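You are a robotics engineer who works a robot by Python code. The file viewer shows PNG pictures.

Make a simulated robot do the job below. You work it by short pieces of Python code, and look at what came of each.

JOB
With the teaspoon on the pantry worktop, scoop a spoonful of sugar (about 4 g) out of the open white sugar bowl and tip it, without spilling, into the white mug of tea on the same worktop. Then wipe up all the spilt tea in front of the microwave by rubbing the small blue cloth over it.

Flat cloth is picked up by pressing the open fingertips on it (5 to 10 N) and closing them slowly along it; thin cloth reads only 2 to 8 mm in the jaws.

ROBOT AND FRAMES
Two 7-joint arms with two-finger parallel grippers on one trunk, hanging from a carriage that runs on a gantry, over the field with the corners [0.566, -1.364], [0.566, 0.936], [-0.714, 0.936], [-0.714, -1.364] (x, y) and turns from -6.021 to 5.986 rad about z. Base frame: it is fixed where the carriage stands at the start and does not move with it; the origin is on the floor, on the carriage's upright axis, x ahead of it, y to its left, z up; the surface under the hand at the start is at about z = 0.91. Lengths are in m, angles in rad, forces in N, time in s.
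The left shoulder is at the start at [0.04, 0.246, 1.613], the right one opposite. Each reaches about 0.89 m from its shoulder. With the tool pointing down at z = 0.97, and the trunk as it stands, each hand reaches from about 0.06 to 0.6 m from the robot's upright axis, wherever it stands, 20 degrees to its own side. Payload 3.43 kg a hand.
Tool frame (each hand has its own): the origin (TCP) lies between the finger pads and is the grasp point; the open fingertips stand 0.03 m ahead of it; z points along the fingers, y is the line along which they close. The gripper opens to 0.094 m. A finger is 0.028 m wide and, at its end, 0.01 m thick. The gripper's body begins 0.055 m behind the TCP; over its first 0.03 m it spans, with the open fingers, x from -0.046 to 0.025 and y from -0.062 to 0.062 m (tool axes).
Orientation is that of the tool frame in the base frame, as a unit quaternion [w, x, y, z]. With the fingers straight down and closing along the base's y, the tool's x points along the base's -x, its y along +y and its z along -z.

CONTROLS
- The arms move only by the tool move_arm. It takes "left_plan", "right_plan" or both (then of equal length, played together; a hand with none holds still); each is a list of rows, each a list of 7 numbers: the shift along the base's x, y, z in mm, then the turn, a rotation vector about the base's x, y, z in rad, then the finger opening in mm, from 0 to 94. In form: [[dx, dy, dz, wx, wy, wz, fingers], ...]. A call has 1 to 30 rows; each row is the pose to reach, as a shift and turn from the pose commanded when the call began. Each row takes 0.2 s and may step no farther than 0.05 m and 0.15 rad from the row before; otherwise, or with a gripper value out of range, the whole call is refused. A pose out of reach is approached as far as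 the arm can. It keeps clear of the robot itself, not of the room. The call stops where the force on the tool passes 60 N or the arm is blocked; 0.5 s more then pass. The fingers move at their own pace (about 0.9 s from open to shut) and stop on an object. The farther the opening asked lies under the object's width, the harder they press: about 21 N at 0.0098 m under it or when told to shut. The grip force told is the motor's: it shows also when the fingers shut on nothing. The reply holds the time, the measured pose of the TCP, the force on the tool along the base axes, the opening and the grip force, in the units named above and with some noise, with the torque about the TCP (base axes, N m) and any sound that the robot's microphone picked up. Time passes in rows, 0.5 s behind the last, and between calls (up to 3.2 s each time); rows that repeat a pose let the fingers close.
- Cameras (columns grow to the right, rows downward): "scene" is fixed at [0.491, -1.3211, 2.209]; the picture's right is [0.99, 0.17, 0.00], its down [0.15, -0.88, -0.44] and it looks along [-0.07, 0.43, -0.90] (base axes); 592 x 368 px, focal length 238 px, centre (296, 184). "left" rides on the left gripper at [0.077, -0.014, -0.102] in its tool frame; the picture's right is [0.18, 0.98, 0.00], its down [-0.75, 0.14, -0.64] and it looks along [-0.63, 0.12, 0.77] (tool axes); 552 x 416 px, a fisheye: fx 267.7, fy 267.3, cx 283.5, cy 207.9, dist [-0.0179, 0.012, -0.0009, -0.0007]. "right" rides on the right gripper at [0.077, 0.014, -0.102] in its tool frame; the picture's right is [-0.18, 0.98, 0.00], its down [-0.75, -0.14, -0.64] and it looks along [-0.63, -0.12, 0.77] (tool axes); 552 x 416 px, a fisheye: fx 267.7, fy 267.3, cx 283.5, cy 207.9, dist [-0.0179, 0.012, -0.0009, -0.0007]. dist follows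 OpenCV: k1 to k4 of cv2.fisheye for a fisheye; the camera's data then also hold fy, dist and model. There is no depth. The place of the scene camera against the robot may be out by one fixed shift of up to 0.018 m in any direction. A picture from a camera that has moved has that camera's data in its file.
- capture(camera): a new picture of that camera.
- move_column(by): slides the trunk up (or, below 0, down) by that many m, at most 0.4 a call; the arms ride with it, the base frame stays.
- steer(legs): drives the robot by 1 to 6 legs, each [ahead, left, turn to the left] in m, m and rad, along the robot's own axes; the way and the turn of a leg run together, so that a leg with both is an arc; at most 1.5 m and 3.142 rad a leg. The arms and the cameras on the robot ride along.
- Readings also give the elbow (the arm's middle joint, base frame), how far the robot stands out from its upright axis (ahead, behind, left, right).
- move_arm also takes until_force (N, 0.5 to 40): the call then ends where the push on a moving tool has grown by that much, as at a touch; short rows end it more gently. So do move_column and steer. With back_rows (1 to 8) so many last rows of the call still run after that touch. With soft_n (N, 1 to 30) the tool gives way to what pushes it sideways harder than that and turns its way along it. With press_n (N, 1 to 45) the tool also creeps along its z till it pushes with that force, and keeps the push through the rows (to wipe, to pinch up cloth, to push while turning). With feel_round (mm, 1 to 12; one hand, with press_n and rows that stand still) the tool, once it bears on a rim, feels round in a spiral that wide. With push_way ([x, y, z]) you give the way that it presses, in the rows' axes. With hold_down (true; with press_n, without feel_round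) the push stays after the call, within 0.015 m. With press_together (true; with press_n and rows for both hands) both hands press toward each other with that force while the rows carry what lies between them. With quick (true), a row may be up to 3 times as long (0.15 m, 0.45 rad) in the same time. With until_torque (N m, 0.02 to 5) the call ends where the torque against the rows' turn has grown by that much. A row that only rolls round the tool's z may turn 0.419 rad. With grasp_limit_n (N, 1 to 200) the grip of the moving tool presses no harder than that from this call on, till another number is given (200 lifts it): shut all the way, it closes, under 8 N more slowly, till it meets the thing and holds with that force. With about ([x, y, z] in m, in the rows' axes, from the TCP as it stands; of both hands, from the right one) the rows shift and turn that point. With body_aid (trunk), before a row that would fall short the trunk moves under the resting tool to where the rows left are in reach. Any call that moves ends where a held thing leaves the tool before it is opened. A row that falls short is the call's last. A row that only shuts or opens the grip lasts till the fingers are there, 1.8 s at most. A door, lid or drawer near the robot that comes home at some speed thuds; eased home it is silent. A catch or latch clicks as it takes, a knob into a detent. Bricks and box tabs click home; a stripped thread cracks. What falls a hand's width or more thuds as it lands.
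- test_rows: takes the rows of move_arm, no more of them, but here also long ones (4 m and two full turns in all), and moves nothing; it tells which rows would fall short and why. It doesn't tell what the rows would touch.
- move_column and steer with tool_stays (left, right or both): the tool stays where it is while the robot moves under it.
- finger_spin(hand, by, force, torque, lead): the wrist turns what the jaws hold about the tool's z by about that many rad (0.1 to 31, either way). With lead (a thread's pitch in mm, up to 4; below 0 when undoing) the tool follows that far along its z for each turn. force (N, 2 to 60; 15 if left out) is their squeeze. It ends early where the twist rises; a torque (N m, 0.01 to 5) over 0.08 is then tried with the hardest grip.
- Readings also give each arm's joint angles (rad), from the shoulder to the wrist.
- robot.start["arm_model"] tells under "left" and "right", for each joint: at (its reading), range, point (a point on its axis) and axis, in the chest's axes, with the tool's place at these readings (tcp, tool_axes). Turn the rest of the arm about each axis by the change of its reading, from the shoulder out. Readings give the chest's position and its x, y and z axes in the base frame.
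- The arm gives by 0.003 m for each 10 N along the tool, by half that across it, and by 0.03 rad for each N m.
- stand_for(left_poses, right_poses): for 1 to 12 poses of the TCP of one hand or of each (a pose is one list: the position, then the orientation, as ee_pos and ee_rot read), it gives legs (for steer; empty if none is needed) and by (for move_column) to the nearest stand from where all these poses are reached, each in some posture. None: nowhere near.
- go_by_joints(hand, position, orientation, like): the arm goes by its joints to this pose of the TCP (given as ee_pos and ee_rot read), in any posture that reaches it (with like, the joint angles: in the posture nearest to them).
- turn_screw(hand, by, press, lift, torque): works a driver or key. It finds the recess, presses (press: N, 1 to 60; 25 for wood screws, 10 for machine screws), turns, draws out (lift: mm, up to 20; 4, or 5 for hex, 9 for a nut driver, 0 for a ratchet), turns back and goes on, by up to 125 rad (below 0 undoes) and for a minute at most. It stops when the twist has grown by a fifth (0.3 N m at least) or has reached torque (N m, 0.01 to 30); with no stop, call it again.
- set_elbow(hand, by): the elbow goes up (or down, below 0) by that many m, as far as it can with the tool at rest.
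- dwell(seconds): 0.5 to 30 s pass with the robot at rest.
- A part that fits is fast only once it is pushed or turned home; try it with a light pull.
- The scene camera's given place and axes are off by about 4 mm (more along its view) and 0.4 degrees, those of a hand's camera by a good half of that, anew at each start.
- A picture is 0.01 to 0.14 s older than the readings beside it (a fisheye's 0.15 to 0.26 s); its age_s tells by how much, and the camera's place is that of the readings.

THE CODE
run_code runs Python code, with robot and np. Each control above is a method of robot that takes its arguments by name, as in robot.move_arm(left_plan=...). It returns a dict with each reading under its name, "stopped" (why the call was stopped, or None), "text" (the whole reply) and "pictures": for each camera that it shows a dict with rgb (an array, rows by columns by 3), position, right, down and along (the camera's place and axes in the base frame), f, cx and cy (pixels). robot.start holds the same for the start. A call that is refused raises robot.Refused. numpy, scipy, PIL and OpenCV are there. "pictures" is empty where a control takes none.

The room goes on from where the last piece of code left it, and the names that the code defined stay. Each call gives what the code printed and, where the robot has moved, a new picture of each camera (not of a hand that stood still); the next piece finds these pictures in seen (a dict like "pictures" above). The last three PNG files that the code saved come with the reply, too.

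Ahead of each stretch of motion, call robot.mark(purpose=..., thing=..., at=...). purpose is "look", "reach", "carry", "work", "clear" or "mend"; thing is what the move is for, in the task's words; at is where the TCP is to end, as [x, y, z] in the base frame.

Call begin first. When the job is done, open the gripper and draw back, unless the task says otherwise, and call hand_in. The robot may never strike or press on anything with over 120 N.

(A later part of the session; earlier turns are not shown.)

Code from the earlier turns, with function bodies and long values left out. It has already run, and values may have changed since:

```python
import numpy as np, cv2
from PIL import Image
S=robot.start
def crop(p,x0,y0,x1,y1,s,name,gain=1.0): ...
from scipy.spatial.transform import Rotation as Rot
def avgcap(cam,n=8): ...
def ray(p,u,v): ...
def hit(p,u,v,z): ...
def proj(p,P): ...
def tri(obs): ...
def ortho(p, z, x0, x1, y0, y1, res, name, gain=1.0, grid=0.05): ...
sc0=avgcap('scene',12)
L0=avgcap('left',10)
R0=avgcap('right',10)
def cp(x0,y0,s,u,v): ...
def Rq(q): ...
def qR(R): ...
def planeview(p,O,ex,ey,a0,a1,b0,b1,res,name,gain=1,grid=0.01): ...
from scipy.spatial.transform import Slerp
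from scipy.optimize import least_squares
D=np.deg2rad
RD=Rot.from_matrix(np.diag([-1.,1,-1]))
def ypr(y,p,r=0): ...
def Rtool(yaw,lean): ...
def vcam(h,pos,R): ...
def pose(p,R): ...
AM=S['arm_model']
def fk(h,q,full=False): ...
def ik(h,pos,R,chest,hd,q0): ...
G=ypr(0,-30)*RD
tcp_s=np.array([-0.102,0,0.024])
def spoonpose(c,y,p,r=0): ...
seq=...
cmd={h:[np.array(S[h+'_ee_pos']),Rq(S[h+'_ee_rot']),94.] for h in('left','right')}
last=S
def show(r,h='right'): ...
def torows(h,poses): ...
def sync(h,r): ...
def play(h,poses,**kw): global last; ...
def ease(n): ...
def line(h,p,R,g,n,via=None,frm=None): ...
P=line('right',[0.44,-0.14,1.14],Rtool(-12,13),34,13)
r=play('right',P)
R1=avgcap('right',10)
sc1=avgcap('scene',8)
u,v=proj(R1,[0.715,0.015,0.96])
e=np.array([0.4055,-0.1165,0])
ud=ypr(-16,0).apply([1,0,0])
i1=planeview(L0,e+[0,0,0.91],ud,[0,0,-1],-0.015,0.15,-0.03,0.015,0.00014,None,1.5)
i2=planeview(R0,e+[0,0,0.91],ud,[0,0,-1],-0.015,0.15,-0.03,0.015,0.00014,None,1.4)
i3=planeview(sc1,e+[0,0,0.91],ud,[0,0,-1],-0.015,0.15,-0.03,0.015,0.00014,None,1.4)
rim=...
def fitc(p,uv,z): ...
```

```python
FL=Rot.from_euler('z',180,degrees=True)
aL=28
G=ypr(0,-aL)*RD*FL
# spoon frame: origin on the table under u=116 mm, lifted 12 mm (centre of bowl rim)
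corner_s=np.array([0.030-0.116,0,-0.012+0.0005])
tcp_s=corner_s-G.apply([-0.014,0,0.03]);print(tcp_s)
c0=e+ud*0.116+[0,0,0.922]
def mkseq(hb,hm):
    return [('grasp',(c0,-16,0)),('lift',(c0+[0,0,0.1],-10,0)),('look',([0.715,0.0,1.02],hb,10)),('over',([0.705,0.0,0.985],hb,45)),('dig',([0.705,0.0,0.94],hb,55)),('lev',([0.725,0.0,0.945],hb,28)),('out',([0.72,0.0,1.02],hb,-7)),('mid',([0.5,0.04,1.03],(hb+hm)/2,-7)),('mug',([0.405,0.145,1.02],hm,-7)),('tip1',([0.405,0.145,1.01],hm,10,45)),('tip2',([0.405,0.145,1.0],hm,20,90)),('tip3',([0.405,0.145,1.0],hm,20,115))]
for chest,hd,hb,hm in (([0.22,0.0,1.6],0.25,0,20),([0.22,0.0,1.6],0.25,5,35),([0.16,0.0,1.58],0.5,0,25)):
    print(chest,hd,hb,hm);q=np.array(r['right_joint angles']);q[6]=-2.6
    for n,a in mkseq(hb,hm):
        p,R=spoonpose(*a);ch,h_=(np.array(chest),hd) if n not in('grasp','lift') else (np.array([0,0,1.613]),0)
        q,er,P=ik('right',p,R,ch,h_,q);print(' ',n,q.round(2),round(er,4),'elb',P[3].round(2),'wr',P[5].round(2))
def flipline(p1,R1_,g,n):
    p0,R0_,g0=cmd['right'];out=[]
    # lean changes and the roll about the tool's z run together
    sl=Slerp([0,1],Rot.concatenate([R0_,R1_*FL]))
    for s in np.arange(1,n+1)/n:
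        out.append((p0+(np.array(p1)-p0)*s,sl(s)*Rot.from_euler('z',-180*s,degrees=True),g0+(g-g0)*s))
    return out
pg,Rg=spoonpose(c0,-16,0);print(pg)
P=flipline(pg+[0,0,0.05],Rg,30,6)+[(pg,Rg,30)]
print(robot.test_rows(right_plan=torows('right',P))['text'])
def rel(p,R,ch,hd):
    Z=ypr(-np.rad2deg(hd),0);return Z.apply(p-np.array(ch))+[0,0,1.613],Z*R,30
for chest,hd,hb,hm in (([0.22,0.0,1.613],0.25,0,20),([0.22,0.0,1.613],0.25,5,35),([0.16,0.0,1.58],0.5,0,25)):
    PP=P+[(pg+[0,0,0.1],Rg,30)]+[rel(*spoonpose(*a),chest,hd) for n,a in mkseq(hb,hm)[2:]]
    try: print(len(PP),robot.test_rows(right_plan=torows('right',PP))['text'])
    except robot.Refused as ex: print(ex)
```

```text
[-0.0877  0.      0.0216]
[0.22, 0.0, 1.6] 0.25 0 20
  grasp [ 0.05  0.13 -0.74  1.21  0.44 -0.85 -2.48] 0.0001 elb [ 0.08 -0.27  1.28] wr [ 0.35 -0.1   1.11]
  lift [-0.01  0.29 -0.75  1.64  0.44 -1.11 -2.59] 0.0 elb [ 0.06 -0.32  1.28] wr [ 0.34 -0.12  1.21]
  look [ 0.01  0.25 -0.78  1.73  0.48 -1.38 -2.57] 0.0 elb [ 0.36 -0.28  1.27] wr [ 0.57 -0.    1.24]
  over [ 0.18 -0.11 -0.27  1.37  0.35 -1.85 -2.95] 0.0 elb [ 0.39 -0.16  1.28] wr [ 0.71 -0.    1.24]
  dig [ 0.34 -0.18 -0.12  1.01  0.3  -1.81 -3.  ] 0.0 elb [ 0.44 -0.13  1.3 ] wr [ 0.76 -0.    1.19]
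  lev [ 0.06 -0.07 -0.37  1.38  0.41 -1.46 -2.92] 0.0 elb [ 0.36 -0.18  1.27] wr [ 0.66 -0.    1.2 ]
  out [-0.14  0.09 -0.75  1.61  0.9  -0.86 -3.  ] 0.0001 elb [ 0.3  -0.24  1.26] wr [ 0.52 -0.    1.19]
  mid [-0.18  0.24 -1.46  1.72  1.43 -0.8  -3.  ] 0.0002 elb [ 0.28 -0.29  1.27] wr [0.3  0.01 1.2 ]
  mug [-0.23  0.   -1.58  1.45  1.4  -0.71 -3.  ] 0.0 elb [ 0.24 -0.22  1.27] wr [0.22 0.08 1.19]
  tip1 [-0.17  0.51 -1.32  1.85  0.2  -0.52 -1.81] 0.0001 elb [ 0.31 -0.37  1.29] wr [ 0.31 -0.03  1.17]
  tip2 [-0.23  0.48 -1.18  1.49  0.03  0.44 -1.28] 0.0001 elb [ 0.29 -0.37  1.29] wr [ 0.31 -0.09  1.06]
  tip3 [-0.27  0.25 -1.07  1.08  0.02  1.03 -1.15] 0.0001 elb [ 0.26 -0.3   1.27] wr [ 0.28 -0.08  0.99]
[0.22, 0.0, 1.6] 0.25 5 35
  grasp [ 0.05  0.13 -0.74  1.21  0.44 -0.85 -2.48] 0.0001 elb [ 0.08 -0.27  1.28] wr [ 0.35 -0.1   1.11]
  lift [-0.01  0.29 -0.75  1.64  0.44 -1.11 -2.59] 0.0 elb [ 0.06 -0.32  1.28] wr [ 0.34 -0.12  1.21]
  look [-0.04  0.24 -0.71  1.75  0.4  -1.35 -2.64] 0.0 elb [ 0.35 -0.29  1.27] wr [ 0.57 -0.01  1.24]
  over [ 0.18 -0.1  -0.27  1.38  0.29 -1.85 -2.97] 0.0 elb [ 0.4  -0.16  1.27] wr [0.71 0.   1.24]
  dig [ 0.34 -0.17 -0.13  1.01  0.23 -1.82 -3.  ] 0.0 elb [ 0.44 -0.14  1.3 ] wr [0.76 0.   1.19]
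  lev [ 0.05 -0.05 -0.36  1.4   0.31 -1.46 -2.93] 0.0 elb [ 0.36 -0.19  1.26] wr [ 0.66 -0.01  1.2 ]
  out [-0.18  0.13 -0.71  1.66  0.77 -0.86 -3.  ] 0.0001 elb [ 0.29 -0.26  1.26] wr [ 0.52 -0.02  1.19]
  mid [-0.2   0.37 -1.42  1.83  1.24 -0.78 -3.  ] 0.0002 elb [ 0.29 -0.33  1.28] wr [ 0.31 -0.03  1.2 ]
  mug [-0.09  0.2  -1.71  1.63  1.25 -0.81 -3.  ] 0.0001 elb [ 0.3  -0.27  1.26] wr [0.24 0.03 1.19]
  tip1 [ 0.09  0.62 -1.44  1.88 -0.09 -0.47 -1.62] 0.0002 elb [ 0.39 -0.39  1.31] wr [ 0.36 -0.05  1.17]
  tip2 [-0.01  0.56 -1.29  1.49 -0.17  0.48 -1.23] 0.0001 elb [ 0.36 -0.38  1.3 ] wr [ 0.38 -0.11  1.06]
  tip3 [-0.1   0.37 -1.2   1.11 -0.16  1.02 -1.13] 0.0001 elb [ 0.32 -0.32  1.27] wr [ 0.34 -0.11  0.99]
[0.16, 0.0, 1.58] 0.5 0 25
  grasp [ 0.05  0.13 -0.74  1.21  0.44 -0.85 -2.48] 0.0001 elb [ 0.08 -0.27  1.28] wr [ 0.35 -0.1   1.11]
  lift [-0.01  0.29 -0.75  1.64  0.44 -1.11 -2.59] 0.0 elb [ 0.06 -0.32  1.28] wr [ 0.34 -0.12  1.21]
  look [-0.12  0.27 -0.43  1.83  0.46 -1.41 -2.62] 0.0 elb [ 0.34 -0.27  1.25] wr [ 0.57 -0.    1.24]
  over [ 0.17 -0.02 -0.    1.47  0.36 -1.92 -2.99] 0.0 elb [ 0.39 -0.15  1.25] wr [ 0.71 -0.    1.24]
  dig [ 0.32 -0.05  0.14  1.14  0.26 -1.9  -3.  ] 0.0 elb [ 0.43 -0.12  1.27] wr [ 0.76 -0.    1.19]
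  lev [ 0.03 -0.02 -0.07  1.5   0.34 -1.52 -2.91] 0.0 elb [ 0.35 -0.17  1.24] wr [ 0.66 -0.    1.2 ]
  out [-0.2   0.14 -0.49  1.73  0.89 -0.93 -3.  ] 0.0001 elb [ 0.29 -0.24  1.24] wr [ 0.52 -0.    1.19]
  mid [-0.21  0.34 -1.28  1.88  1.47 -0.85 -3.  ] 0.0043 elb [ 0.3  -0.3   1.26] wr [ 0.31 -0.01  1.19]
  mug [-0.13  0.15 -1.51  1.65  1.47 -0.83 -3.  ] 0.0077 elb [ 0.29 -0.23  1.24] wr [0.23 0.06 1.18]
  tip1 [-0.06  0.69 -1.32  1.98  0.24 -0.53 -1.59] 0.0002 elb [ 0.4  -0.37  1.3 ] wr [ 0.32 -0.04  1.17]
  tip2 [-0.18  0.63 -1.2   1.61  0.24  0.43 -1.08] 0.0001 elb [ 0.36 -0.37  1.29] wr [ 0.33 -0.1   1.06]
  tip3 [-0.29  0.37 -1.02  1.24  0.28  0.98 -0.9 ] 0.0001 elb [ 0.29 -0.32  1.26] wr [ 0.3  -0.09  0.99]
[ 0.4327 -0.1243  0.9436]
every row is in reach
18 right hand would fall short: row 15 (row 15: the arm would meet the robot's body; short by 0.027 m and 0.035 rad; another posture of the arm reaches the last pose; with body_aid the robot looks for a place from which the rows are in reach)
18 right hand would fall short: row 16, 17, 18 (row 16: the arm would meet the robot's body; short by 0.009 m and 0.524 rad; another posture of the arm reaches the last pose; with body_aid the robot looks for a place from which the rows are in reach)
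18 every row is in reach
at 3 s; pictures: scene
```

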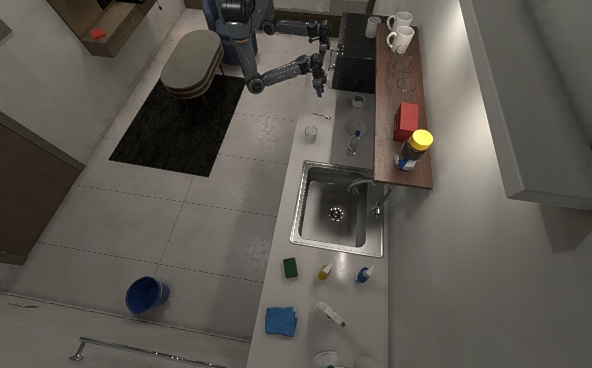

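```python
for chest,hd,hb,hm in (([0.18,-0.03,1.613],0.5,0,20),([0.18,-0.05,1.613],0.6,0,20),([0.16,-0.05,1.613],0.7,0,15),([0.16,-0.08,1.613],0.8,0,15)):
    PP=P+[(pg+[0,0,0.1],Rg,30)]+[rel(*spoonpose(*a),chest,hd) for n,a in mkseq(hb,hm)[2:]]
    try: print(chest,hd,robot.test_rows(right_plan=torows('right',PP))['text'])
    except robot.Refused as ex: print(ex)
def flipline2(p1,R1_,g,n):
    p0,R0_,g0=cmd['right'];out=[]
    sl=Slerp([0,1],Rot.concatenate([R0_,R1_*FL]))
    w=np.ones(n);w[[0,-1]]=0.4;w[[1,-2]]=0.75
    for s in np.clip(np.cumsum(w)/w.sum(),0,1):
        out.append((p0+(np.array(p1)-p0)*s,sl(s)*Rot.from_euler('z',-180*s,degrees=True),g0+(g-g0)*s))
    return out
P2=flipline2(pg+[0,0,0.035],Rg,28,24)
rows=np.array(torows('right',P2));print(rows[-4:])
t=robot.test_rows(right_plan=rows.tolist())['text'];print(t)
if 'every row' in t:
    robot.mark(purpose='reach',thing='teaspoon',at=pg.tolist())
    r=play('right',P2)
    R2=avgcap('right',10)
    crop(R2,0,0,552,416,2.4,'a.png',1.4)
    ortho(R2,0.915,0.37,0.57,-0.21,-0.06,0.0002,'c.png',1.3,0.01)
```

```text
[0.18, -0.03, 1.613] 0.5 right hand would fall short: row 15, 16 (row 15: the arm would meet the robot's body; short by 0.004 m and 0.192 rad; another posture of the arm reaches the last pose; with body_aid the robot looks for a place from which the rows are in reach)
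[0.18, -0.05, 1.613] 0.6 every row is in reach
[0.16, -0.05, 1.613] 0.7 every row is in reach
[0.16, -0.08, 1.613] 0.8 every row is in reach
[[  -6.6127   14.1915 -145.8742   -0.9303    0.1779    2.6155   28.5785]
 [  -6.9409   14.8958 -153.1136   -0.9842    0.2138    2.7396   28.3094]
 [  -7.187    15.4241 -158.5432   -1.0245    0.2437    2.832    28.1076]
 [  -7.3183   15.7058 -161.439    -1.0459    0.2608    2.8812   28.    ]]
every row is in reach
t 8.5 stop None pos [ 0.4319 -0.1257  0.9771] ypr [164.3  28.2   0.2] F [-0.3, -0.1, 0.5] M [0.04, -0.02, 0.02] gap 0.0276 0.1 q [0.641, 0.454, -1.6, 1.379, -0.305, -1.035, -1.056] elb [0.2314, -0.3661, 1.3588] chest [0.0008, 0.0002, 1.6131]
at 8 s; pictures: scene, right, a.png, c.png
```

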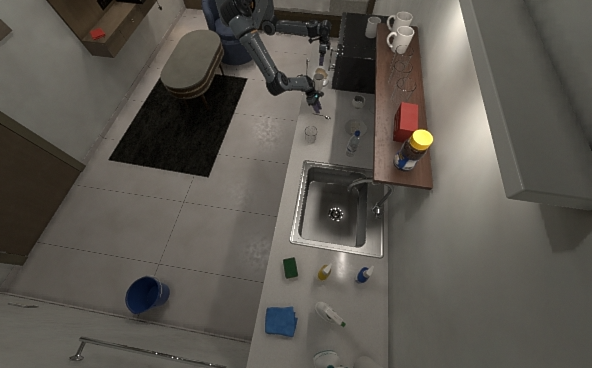

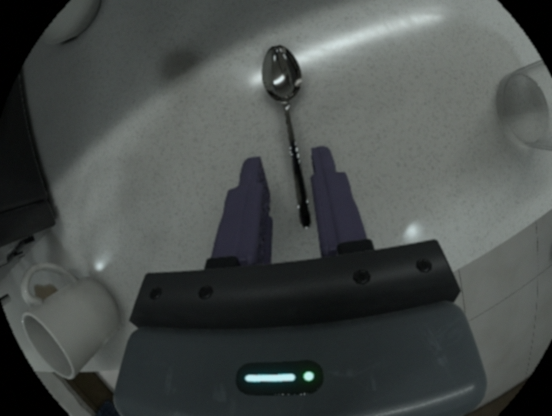

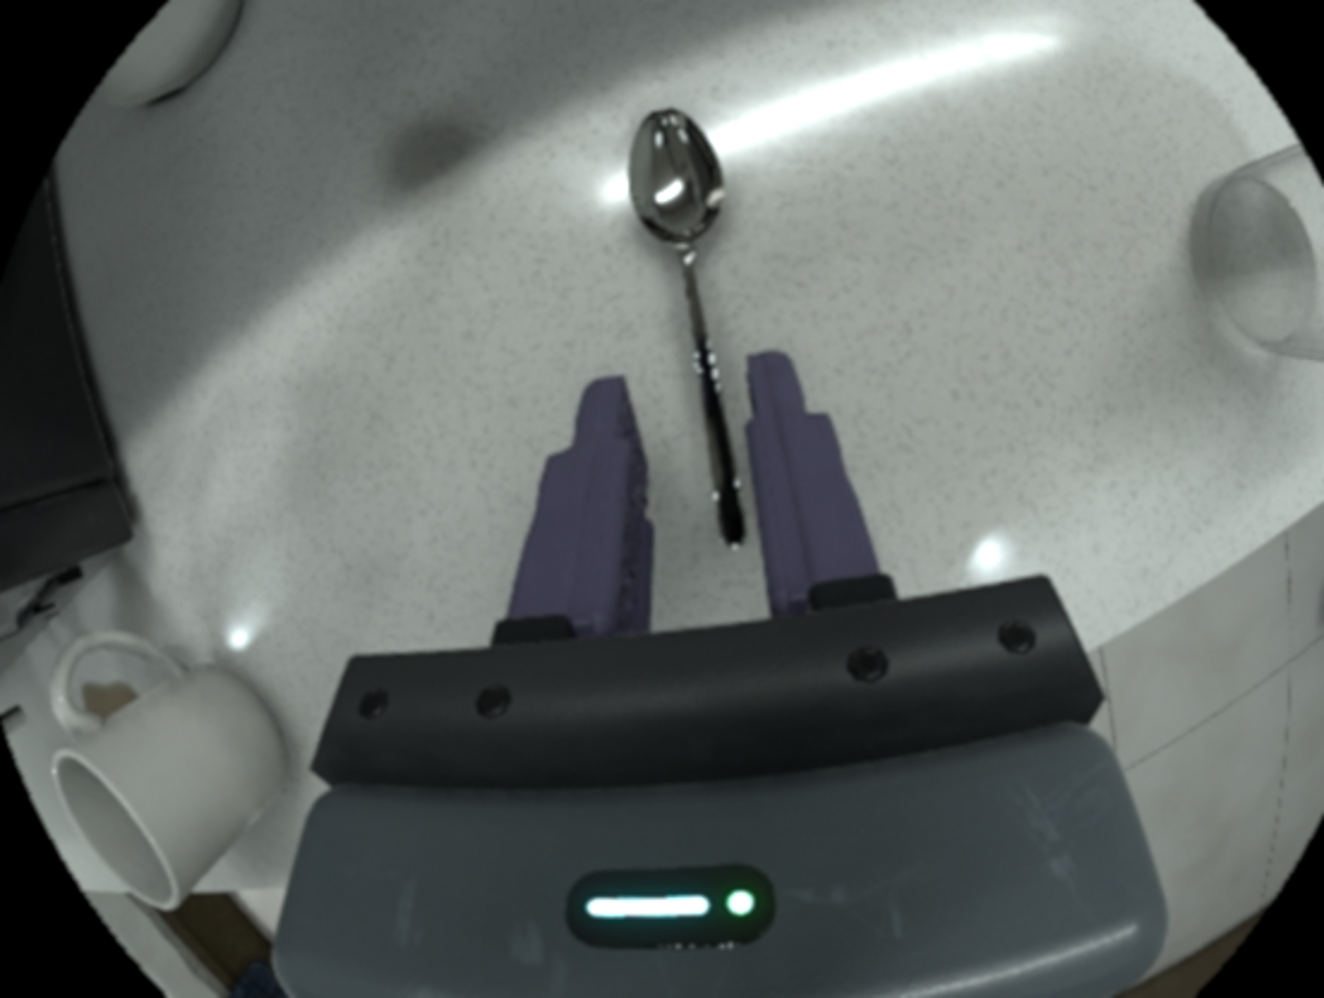

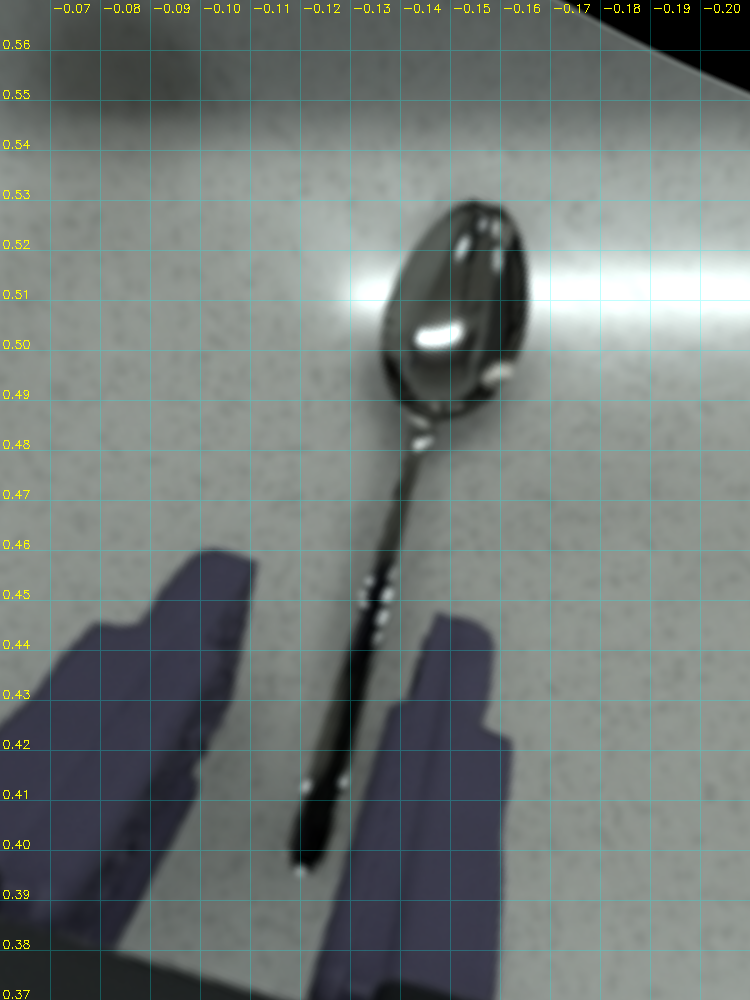

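```python
def avgcap(cam,n=8):
    ps=[robot.capture(camera=cam)['pictures'][cam] for i in range(n)];p=dict(ps[-1])
    for k in('rgb','position','right','down','along'): p[k]=np.mean([np.asarray(a[k],float) for a in ps],0)
    p['sd']=np.std([a['position'] for a in ps],0);p['cam']=cam
    return p
R2=avgcap('right',10);print(R2['sd'],R2['position'])
for p,n in((L0,'left'),(R0,'right'),(R1,'right'),(sc0,'scene'),(sc1,'scene')):p['cam']=n
def corr(p,c):
    q=dict(p);M=np.array([p['right'],p['down'],p['along']]).T
    q['position']=p['position']+M@c[:3];M2=M@cv2.Rodrigues(np.array(c[3:6],float))[0]
    q['right'],q['down'],q['along']=M2.T;return q
def o2uv(p,z,x1,y1,res,c,r): return proj(p,[x1-r*res,y1-c*res,z])
oo=lambda p,c,r:o2uv(p,0.915,0.57,-0.06,0.0002,c,r)
tc=vcam('right',[0,0,0],Rot.identity())
fing=[([0.014,-0.0167,0.03],cp(210,125,7,298,231)),([0.014,0.0167,0.03],cp(210,125,7,765,152)),([0.014,-0.047,0.03],cp(0,0,2.4,497,401)),([0.014,0.047,0.03],cp(0,0,2.4,886,338))]
for X,uv in fing: print(proj(tc,X),uv)
tracks={'end':[(R1,oo(R1,284,821)),(R2,oo(R2,303,876)),(L0,cp(30,60,10,256,127))],
'tip':[(R1,oo(R1,483,132)),(R2,oo(R2,486,201)),(L0,cp(30,60,10,222,937)),(R0,cp(495,35,6,145,512))],
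'neck':[(R1,oo(R1,418,351)),(R2,oo(R2,428,416)),(L0,cp(30,60,10,192,708)),(R0,cp(495,35,6,197,376))]}
# speckle matches on the worktop between R1 and R2
def gray(p,z,x0,x1,y0,y1,res):
    xs=np.arange(x1,x0,-res);ys=np.arange(y1,y0,-res);Y,X=np.meshgrid(ys,xs);uv=proj(p,np.stack([X,Y,np.full_like(X,z)],-1)).astype(np.float32)
    g=cv2.remap(np.asarray(p['rgb'],np.float32).mean(2),uv[...,0],uv[...,1],cv2.INTER_CUBIC)
    return cv2.GaussianBlur(g,(0,0),1.5)-cv2.GaussianBlur(g,(0,0),6)
def match(pa,pb,x,y,z=0.91,w=0.02,s=0.016,res=0.0005):
    a=gray(pa,z,x-w,x+w,y-w,y+w,res);b=gray(pb,z,x-w-s,x+w+s,y-w-s,y+w+s,res)
    m=cv2.matchTemplate(b,a,cv2.TM_CCOEFF_NORMED);_,mx,_,l=cv2.minMaxLoc(m)
    return mx,s-l[1]*res,s-l[0]*res
plane=[]
for pa,pb,nm in((R1,R2,'12'),(L0,R2,'L2'),(L0,R1,'L1')):
  for x in(0.37,0.41,0.44,0.5,0.53):
    for y in(-0.27,-0.22,-0.18,-0.08,-0.04,0.0,0.05):
        mx,dx,dy=match(pa,pb,x,y)
        if mx>0.6 and max(abs(dx),abs(dy))<0.0155: print(nm,x,y,round(mx,2),round(dx,4),round(dy,4));plane.append((pa,proj(pa,[x,y,0.91]),pb,proj(pb,[x+dx,y+dy,0.91])))
```

```text
[0. 0. 0.] [ 0.4468 -0.143   1.106 ]
[248.8279 147.526 ] (252.07142857142856, 157.5)
[308.6147 137.4431] (318.7857142857143, 146.21428571428572)
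[199.3079 157.6876] (206.58333333333334, 166.58333333333334)
[362.846  130.3345] (368.6666666666667, 140.33333333333334)
12 0.37 -0.27 0.9 -0.01 -0.0025
12 0.41 -0.27 0.84 -0.0105 -0.002
12 0.41 -0.22 0.89 -0.0105 -0.0025
12 0.5 -0.18 0.77 -0.011 -0.0025
12 0.5 -0.08 0.74 -0.013 -0.0035
12 0.5 -0.04 0.89 -0.0135 -0.0045
12 0.5 0.0 0.85 -0.014 -0.0055
12 0.5 0.05 0.82 -0.0145 -0.0065
12 0.53 -0.18 0.83 -0.015 -0.0015
12 0.53 -0.08 0.65 -0.0135 -0.0035
12 0.53 -0.04 0.75 -0.014 -0.004
12 0.53 0.0 0.79 -0.0145 -0.005
12 0.53 0.05 0.76 -0.015 -0.0065
L2 0.44 -0.22 0.68 -0.0065 -0.003
L2 0.5 -0.08 0.76 -0.0065 -0.0035
L2 0.5 -0.04 0.78 -0.006 -0.0035
L2 0.5 0.0 0.73 -0.006 -0.004
L2 0.53 -0.04 0.61 -0.006 -0.0035
L1 0.41 -0.18 0.64 0.005 0.0005
L1 0.5 -0.27 0.65 0.0045 -0.002
L1 0.5 -0.22 0.65 0.005 -0.0015
L1 0.5 -0.18 0.81 0.006 0.0095
L1 0.5 -0.08 0.75 0.007 0.0005
L1 0.5 -0.04 0.81 0.0075 0.001
L1 0.5 0.0 0.76 0.008 0.0015
at 8 s; pictures: none, as the robot has not moved
```

```python
plane=[m for m in plane if not(m[0] is L0 and m[2] is R1 and abs((hit(R1,*m[3],0.91)-hit(L0,*m[1],0.91))[1])>0.008)]
names=list(tracks);X0=np.array([tri([(p,*uv) for p,uv in tracks[n]])[0] for n in names])
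tcl=vcam('left',[0,0,0],Rot.identity())
fingL=[([0.014,-0.047,0.03],cp(150,30,5,262,507)),([0.014,0.047,0.03],cp(150,30,5,1088,643))]
def ba(wf):
    def f(x):
        C={'right':x[:6],'left':x[6:12]};z=x[12];X=x[13:].reshape(-1,3);res=[]
        for c in C.values(): res+=list(c[:3]/[0.0025,0.0025,0.004])+list(c[3:]/D(0.3))
        res.append((z-0.91)/0.004)
        for n,P in zip(names,X):
            for p,uv in tracks[n]: res+=list((proj(corr(p,C[p['cam']]),P)-uv)/1.0)
        for pa,ua,pb,ub in plane:
            res+=list((hit(corr(pa,C[pa['cam']]),*ua,z)-hit(corr(pb,C[pb['cam']]),*ub,z))[:2]/0.001)
        if wf:
            for Xf,uv in fing: res+=list(wf*(proj(corr(tc,C['right']),Xf)-uv))
            for Xf,uv in fingL: res+=list(wf*(proj(corr(tcl,C['left']),Xf)-uv))
        return np.array(res)
    s=least_squares(f,np.r_[np.zeros(12),0.91,X0.ravel()],loss='soft_l1');x=s.x
    print(wf,'cost',s.cost,'R',x[:3]*1000,np.rad2deg(x[3:6]),'L',x[6:9]*1000,np.rad2deg(x[9:12]),'z',x[12]);print(x[13:].reshape(-1,3))
    print([ (proj(corr(tc,x[:6]),Xf)-uv).round(1) for Xf,uv in fing],[ (proj(corr(tcl,x[6:12]),Xf)-uv).round(1) for Xf,uv in fingL])
    return x
xa=ba(0);xb=ba(0.5)
```

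```text
0 cost 14.189970972382593 R [-3.56   -3.1653 -2.3413] [ 0.2214  0.0324 -0.2562] L [ 0.8084  0.6455 -1.1236] [ 0.0039 -0.1855  0.1368] z 0.9101664365135662
[[ 0.3993 -0.1189  0.9124]
 [ 0.5337 -0.1556  0.9202]
 [ 0.4908 -0.1443  0.9215]]
[array([ 3.6, -2.8]), array([-3.9, -0.9]), array([-0.5, -2.5]), array([-0.5, -1.7])] [array([ 3.6, -0.2]), array([ 0.8, -0.5])]
0.5 cost 17.495635607355833 R [-3.7548 -4.5626 -0.7677] [ 0.1678  0.0446 -0.1788] L [1.6451 0.1755 0.0202] [-0.0485 -0.1721  0.1615] z 0.9077853727887817
[[ 0.4    -0.1189  0.9101]
 [ 0.5345 -0.1558  0.9183]
 [ 0.4916 -0.1444  0.9196]]
[array([ 3.4, -1.1]), array([-3.3,  0.6]), array([-1.2, -0.7]), array([ 0.6, -0.3])] [array([ 1.5, -0. ]), array([ 0. , -0.4])]
at 8 s; pictures: none, as the robot has not moved
```

```python
xm=(xa+xb)/2;CC={'right':xm[:6],'left':xm[6:12],'scene':np.zeros(6)}
def cap(cam,n=8): return corr(avgcap(cam,n),CC[cam])
L0c,R0c,R1c,R2c=[corr(p,CC[p['cam']]) for p in(L0,R0,R1,R2)]
e=np.array([0.3996,-0.1189,0]);hs=-15.3;ud=ypr(hs,0).apply([1,0,0])
c0=e+ud*0.116+[0,0,0.921]
pg,Rg=spoonpose(c0,hs,0);print(pg)
off=np.array([0.0006,0.0008,0.001])
P=line('right',pg+off+[0,0,0.005],Rg,26,5)+[(pg+off+[0,0,0.005-0.001*i],Rg,26) for i in range(1,11)]
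r=play('right',P,until_force=2.5);print(r['text'])
R3=cap('right');crop(R3,180,0,400,280,4,'a.png',1.5)
```

```text
[ 0.4269 -0.1264  0.9426]
t 11.8 stop stopped in row 13 (right hand): the force on the tool changed by as much as was asked; the commanded pose now lies on the row's line, as far along as the tool got pos [ 0.4277 -0.1258  0.9427] ypr [164.9  28.    0.3] F [0.7, 0.0, 0.7] M [0.02, 0.02, 0.02] gap 0.0276 0.1 q [0.632, 0.394, -1.672, 1.246, -0.22, -0.956, -1.075] elb [0.2305, -0.3453, 1.3495] chest [0.0008, 0.0002, 1.6131]
time_s: 11.8
left_ee_pos: [0.4116, 0.2121, 1.1154]
left_ee_rot: [0.0, 0.0, 1.0, 0.0]
left_force: [-0.2, -1.4, -0.6]
left_moment: [-0.03, 0.0, 0.02]
left_finger_gap: 0.0941
left_finger_force: 0.1
left_joint angles: [-0.052, 0.021, -0.119, 1.801, 0.079, -1.747, 0.044]
left_elbow: [0.0528, 0.2501, 1.2716]
right_ee_pos: [0.4277, -0.1258, 0.9427]
right_ee_rot: [0.034, 0.962, -0.128, 0.24]
right_force: [0.7, 0.0, 0.7]
right_moment: [0.02, 0.02, 0.02]
right_finger_gap: 0.0276
right_finger_force: 0.1
right_joint angles: [0.632, 0.394, -1.672, 1.246, -0.22, -0.956, -1.075]
right_elbow: [0.2305, -0.3453, 1.3495]
right joints allow a turn about the tool's z of: [3.84, -2.967]
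trunk travel left (down, up): [-0.766, 0.015]
robot x, y, heading: [0.0013, -0.0008, 0.001]
stands out: [0.462, 0.094, 0.306, 0.423]
chest position: [0.0008, 0.0002, 1.6131]
chest axes: [[1.0, 0.0, 0.0], [0.0, 1.0, 0.0], [0.0, 0.0, 1.0]]
stopped in row 13 (right hand): the force on the tool changed by as much as was asked; the commanded pose now lies on the row's line, as far along as the tool got
at 12 s; pictures: scene, right, a.png
```

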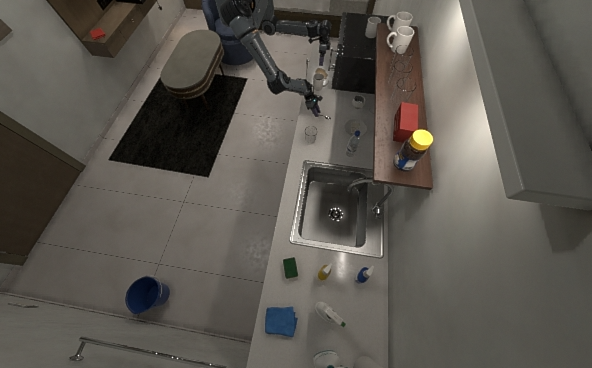

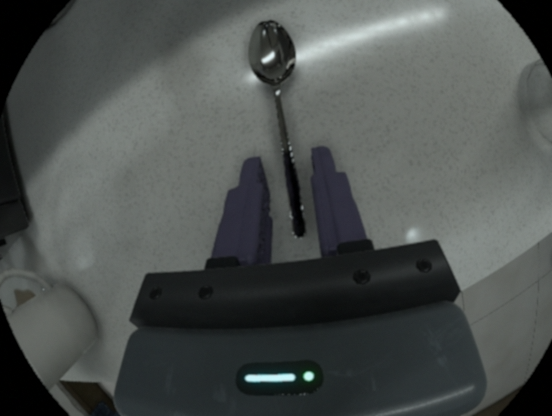

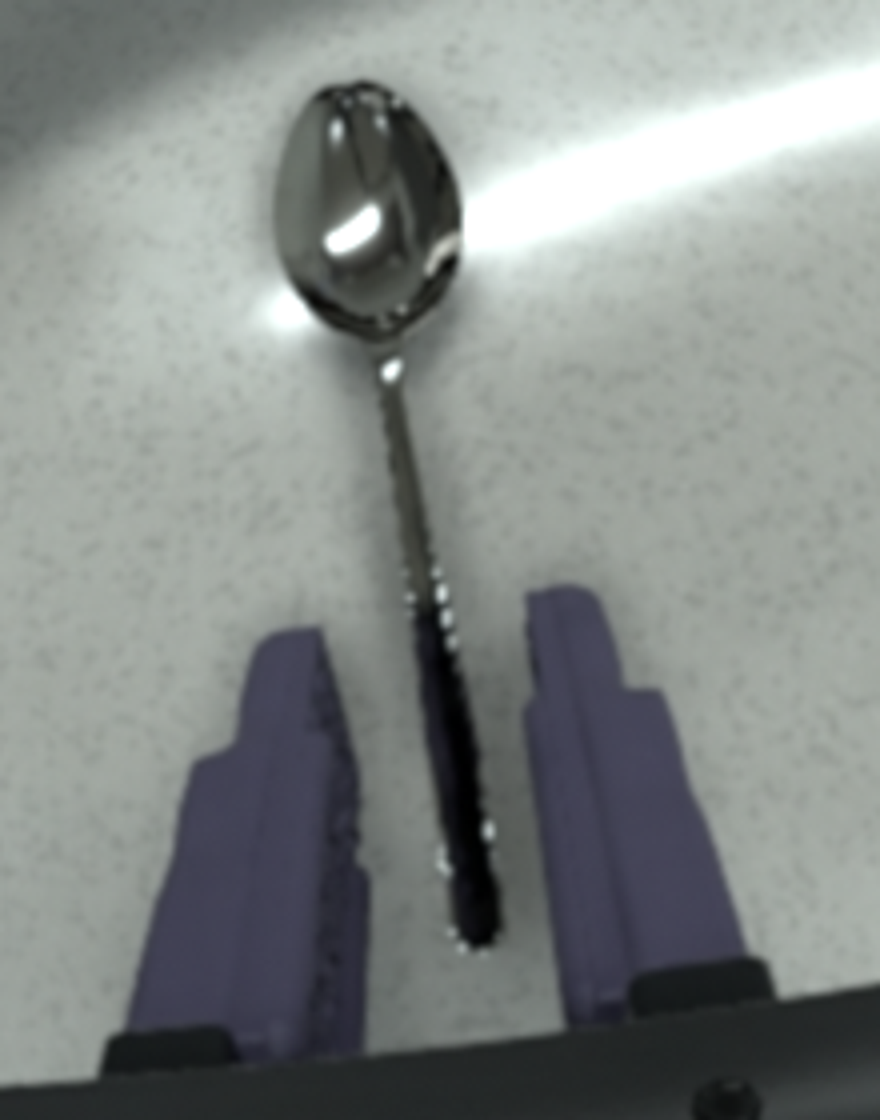

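```python
vd=np.cross([0,0,1],ud)
pt=np.array(r['right_ee_pos']);print('lat',(pt+Rq(r['right_ee_rot']).apply([0,0,0.03])-e)@vd)
i1=planeview(R3,e+[0,0,0.914],ud,-vd,-0.015,0.15,-0.02,0.02,0.00014,None,1.5)
p_,R_,_=cmd['right']
r=play('right',[(p_,R_,0)])
R4=cap('right');i2=planeview(R4,e+[0,0,0.914],ud,-vd,-0.015,0.15,-0.02,0.02,0.00014,None,1.5)
Image.fromarray(np.vstack([i1,i2])).save('b.png');crop(R4,180,0,400,280,4,'a.png',1.5)
```

```text
lat 0.0006751169095956105
t 12.5 stop None pos [ 0.4277 -0.1257  0.9427] ypr [164.9  28.    0.3] F [1.0, -0.4, -0.4] M [0.01, -0.01, -0.04] gap 0.0074 20.6 q [0.632, 0.394, -1.672, 1.246, -0.22, -0.956, -1.075] elb [0.2305, -0.3453, 1.3495] chest [0.0008, 0.0002, 1.6131]
at 13 s; pictures: scene, right, b.png, a.png
```

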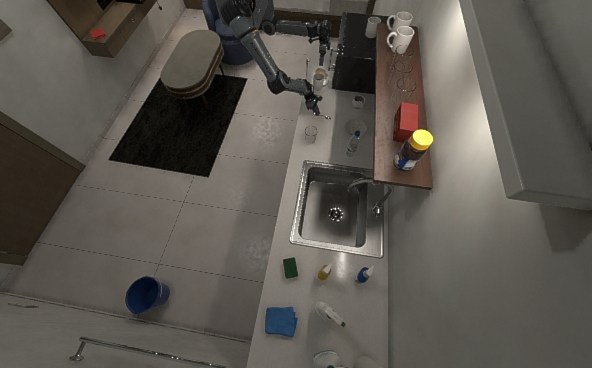

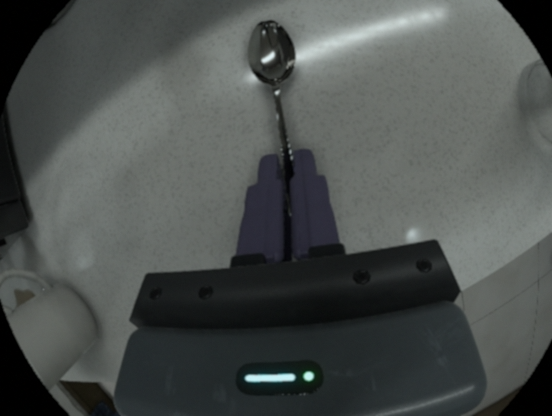

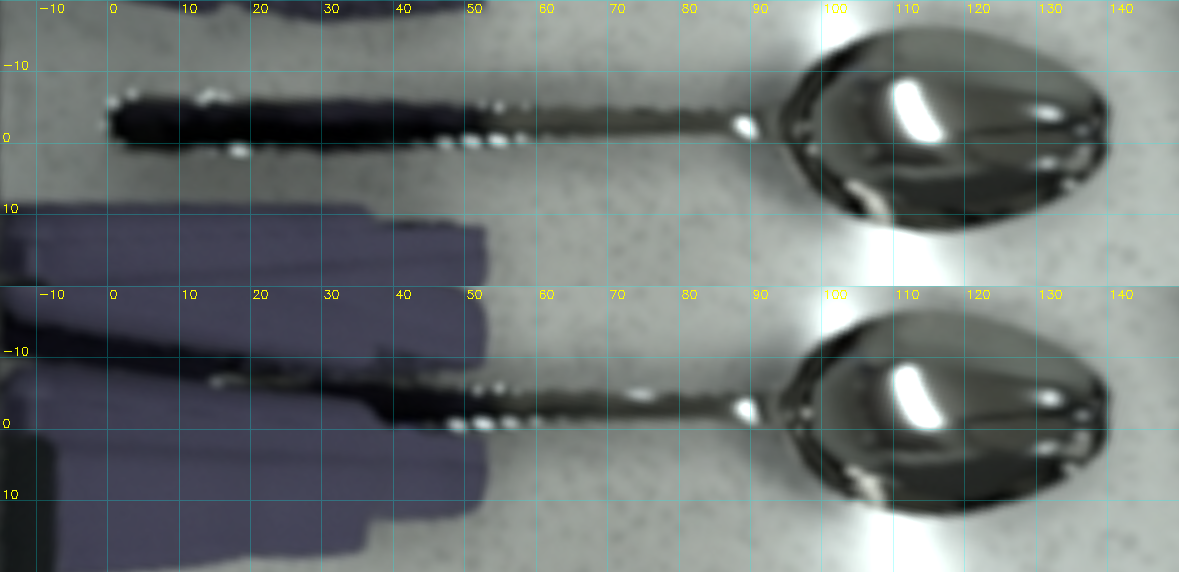

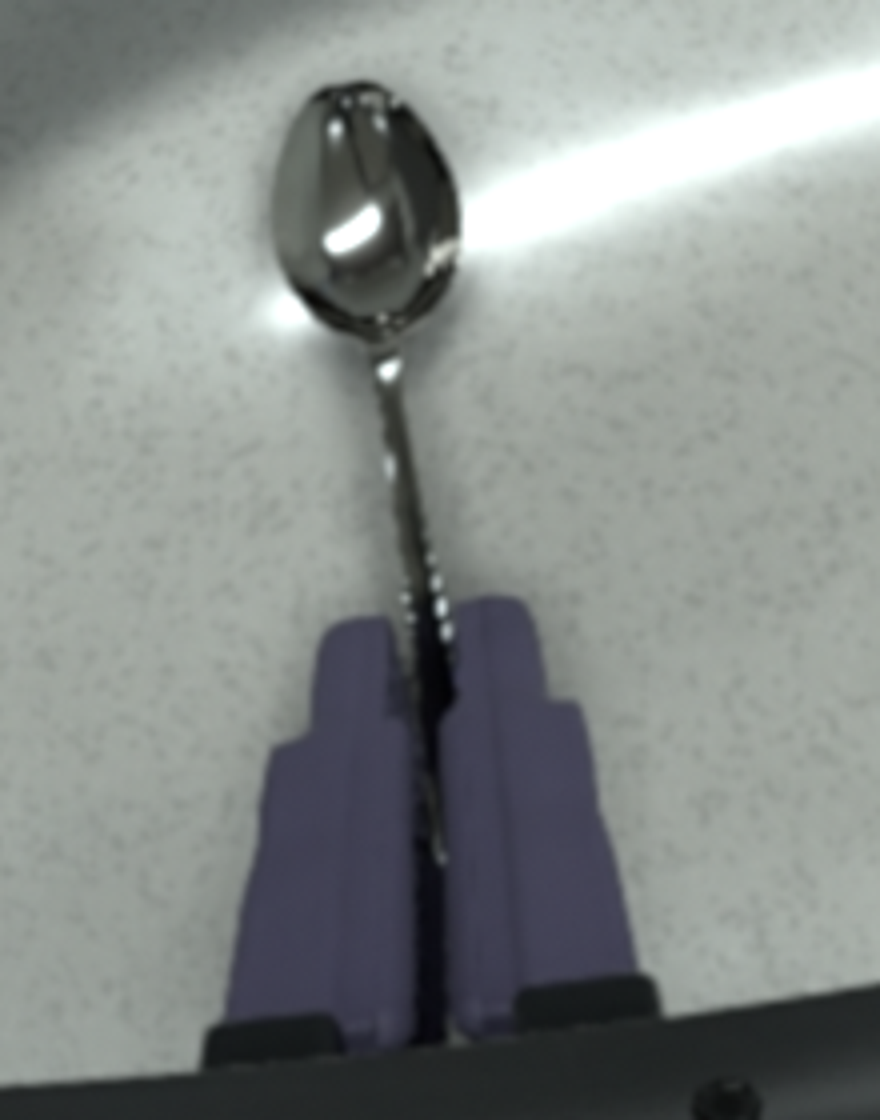

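```python
Pg_meas=np.array(r['right_ee_pos']);Rg_meas=Rq(r['right_ee_rot'])
c_true=e+ud*0.116+vd*0.0012+[0,0,0.921]
Rs0=ypr(hs-0.2,0);G=Rs0.inv()*Rg_meas;tcp_s=Rs0.inv().apply(Pg_meas-c_true);print(tcp_s)
def spoon_now(r):
    R=Rq(r['right_ee_rot']);Rs=R*G.inv();return np.array(r['right_ee_pos'])-Rs.apply(tcp_s),Rs.as_euler('ZYX',degrees=True)
p1,R1_=spoonpose([0.60,-0.09,1.03],-9,3)
robot.mark(purpose='carry',thing='teaspoon to the sugar bowl',at=spoonpose([0.70,0.0,1.02],0,20)[0].tolist())
r=play('right',line('right',p1,R1_,0,9,via=Pg_meas+[0,0,0.09]))
print(spoon_now(r))
R5=cap('right');crop(R5,0,0,552,416,2.4,'a.png',1.6)
L5=cap('left');crop(L5,0,60,140,260,5,'b.png',2)
```

```text
[-0.0871 -0.0006  0.0217]
t 13.9 stop stopped in row 6 (right hand): the held thing left the tool; the commanded pose is now the measured one pos [ 0.458  -0.1099  1.0261] ypr [168.6  26.4   0.3] F [0.6, -0.3, 0.4] M [0.03, 0.02, 0.0] gap 0.0001 15.8 q [0.665, 0.466, -1.449, 1.457, -0.534, -1.054, -1.056] elb [0.2378, -0.3712, 1.3632] chest [0.0009, 0.0002, 1.6131]
(array([ 0.5427, -0.1269,  1.0019]), array([-11.7846,   1.6523,  -0.0333]))
at 15 s; pictures: scene, right, a.png, b.png
```

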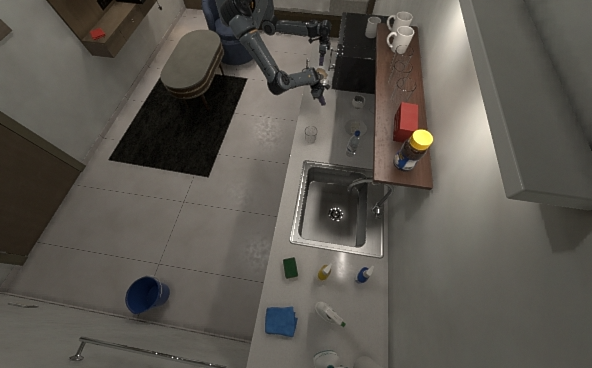

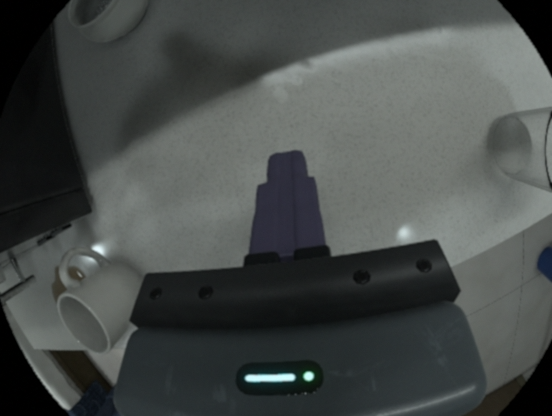

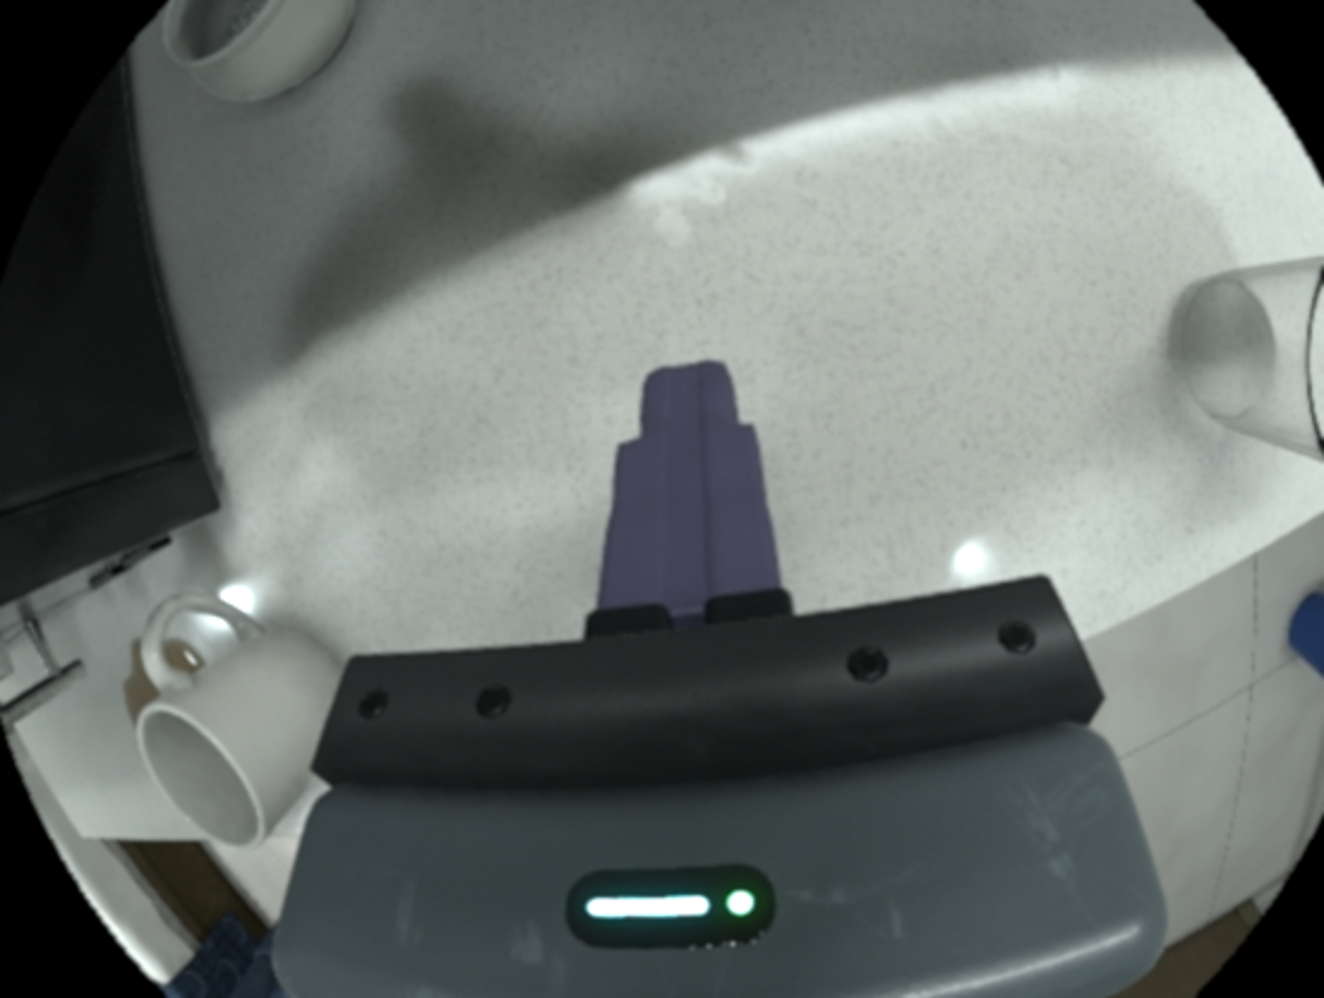

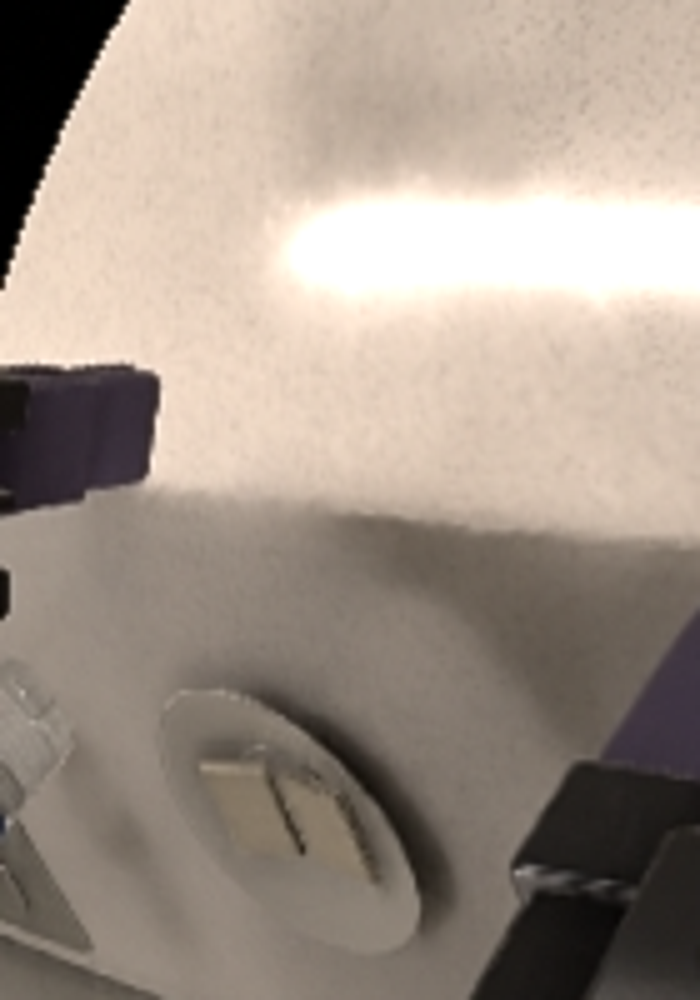

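```python
print(r['text'])
sc2=avgcap('scene',16);R5=cap('right');L5=cap('left')
crop(sc2,0,0,592,368,2.6,'a.png',1.5)
d=np.abs(sc2['rgb']-sc1['rgb']).max(2);d0=np.abs(sc2['rgb']-sc0['rgb']).max(2)
Image.fromarray(np.clip(np.minimum(d,d0)*6,0,255).astype(np.uint8)).resize((1539,957),Image.NEAREST).save('b.png')
crop(L5,0,0,552,416,2.4,'c.png',1.6)
print(robot.capture(camera='scene')['text'])
```

```text
time_s: 13.9
left_ee_pos: [0.4118, 0.2122, 1.1155]
left_ee_rot: [0.0, 0.0, 1.0, 0.0]
left_force: [0.3, 0.2, -0.4]
left_moment: [0.0, 0.02, 0.0]
left_finger_gap: 0.0941
left_finger_force: 0.0
left_joint angles: [-0.052, 0.021, -0.119, 1.801, 0.079, -1.747, 0.044]
left_elbow: [0.0528, 0.2501, 1.2716]
right_ee_pos: [0.458, -0.1099, 1.0261]
right_ee_rot: [0.025, 0.969, -0.097, 0.227]
right_force: [0.6, -0.3, 0.4]
right_moment: [0.03, 0.02, 0.0]
right_finger_gap: 0.0001
right_finger_force: 15.8
right_joint angles: [0.665, 0.466, -1.449, 1.457, -0.534, -1.054, -1.056]
right_elbow: [0.2378, -0.3712, 1.3632]
right joints allow a turn about the tool's z of: [4.014, -3.142]
trunk travel left (down, up): [-0.766, 0.015]
robot x, y, heading: [0.0013, -0.0008, 0.001]
stands out: [0.499, 0.094, 0.306, 0.444]
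chest position: [0.0009, 0.0002, 1.6131]
chest axes: [[1.0, 0.0, 0.0001], [0.0, 1.0, 0.0001], [-0.0001, -0.0001, 1.0]]
stopped in row 6 (right hand): the held thing left the tool; the commanded pose is now the measured one
taken
at 15 s; pictures: a.png, b.png, c.png
```

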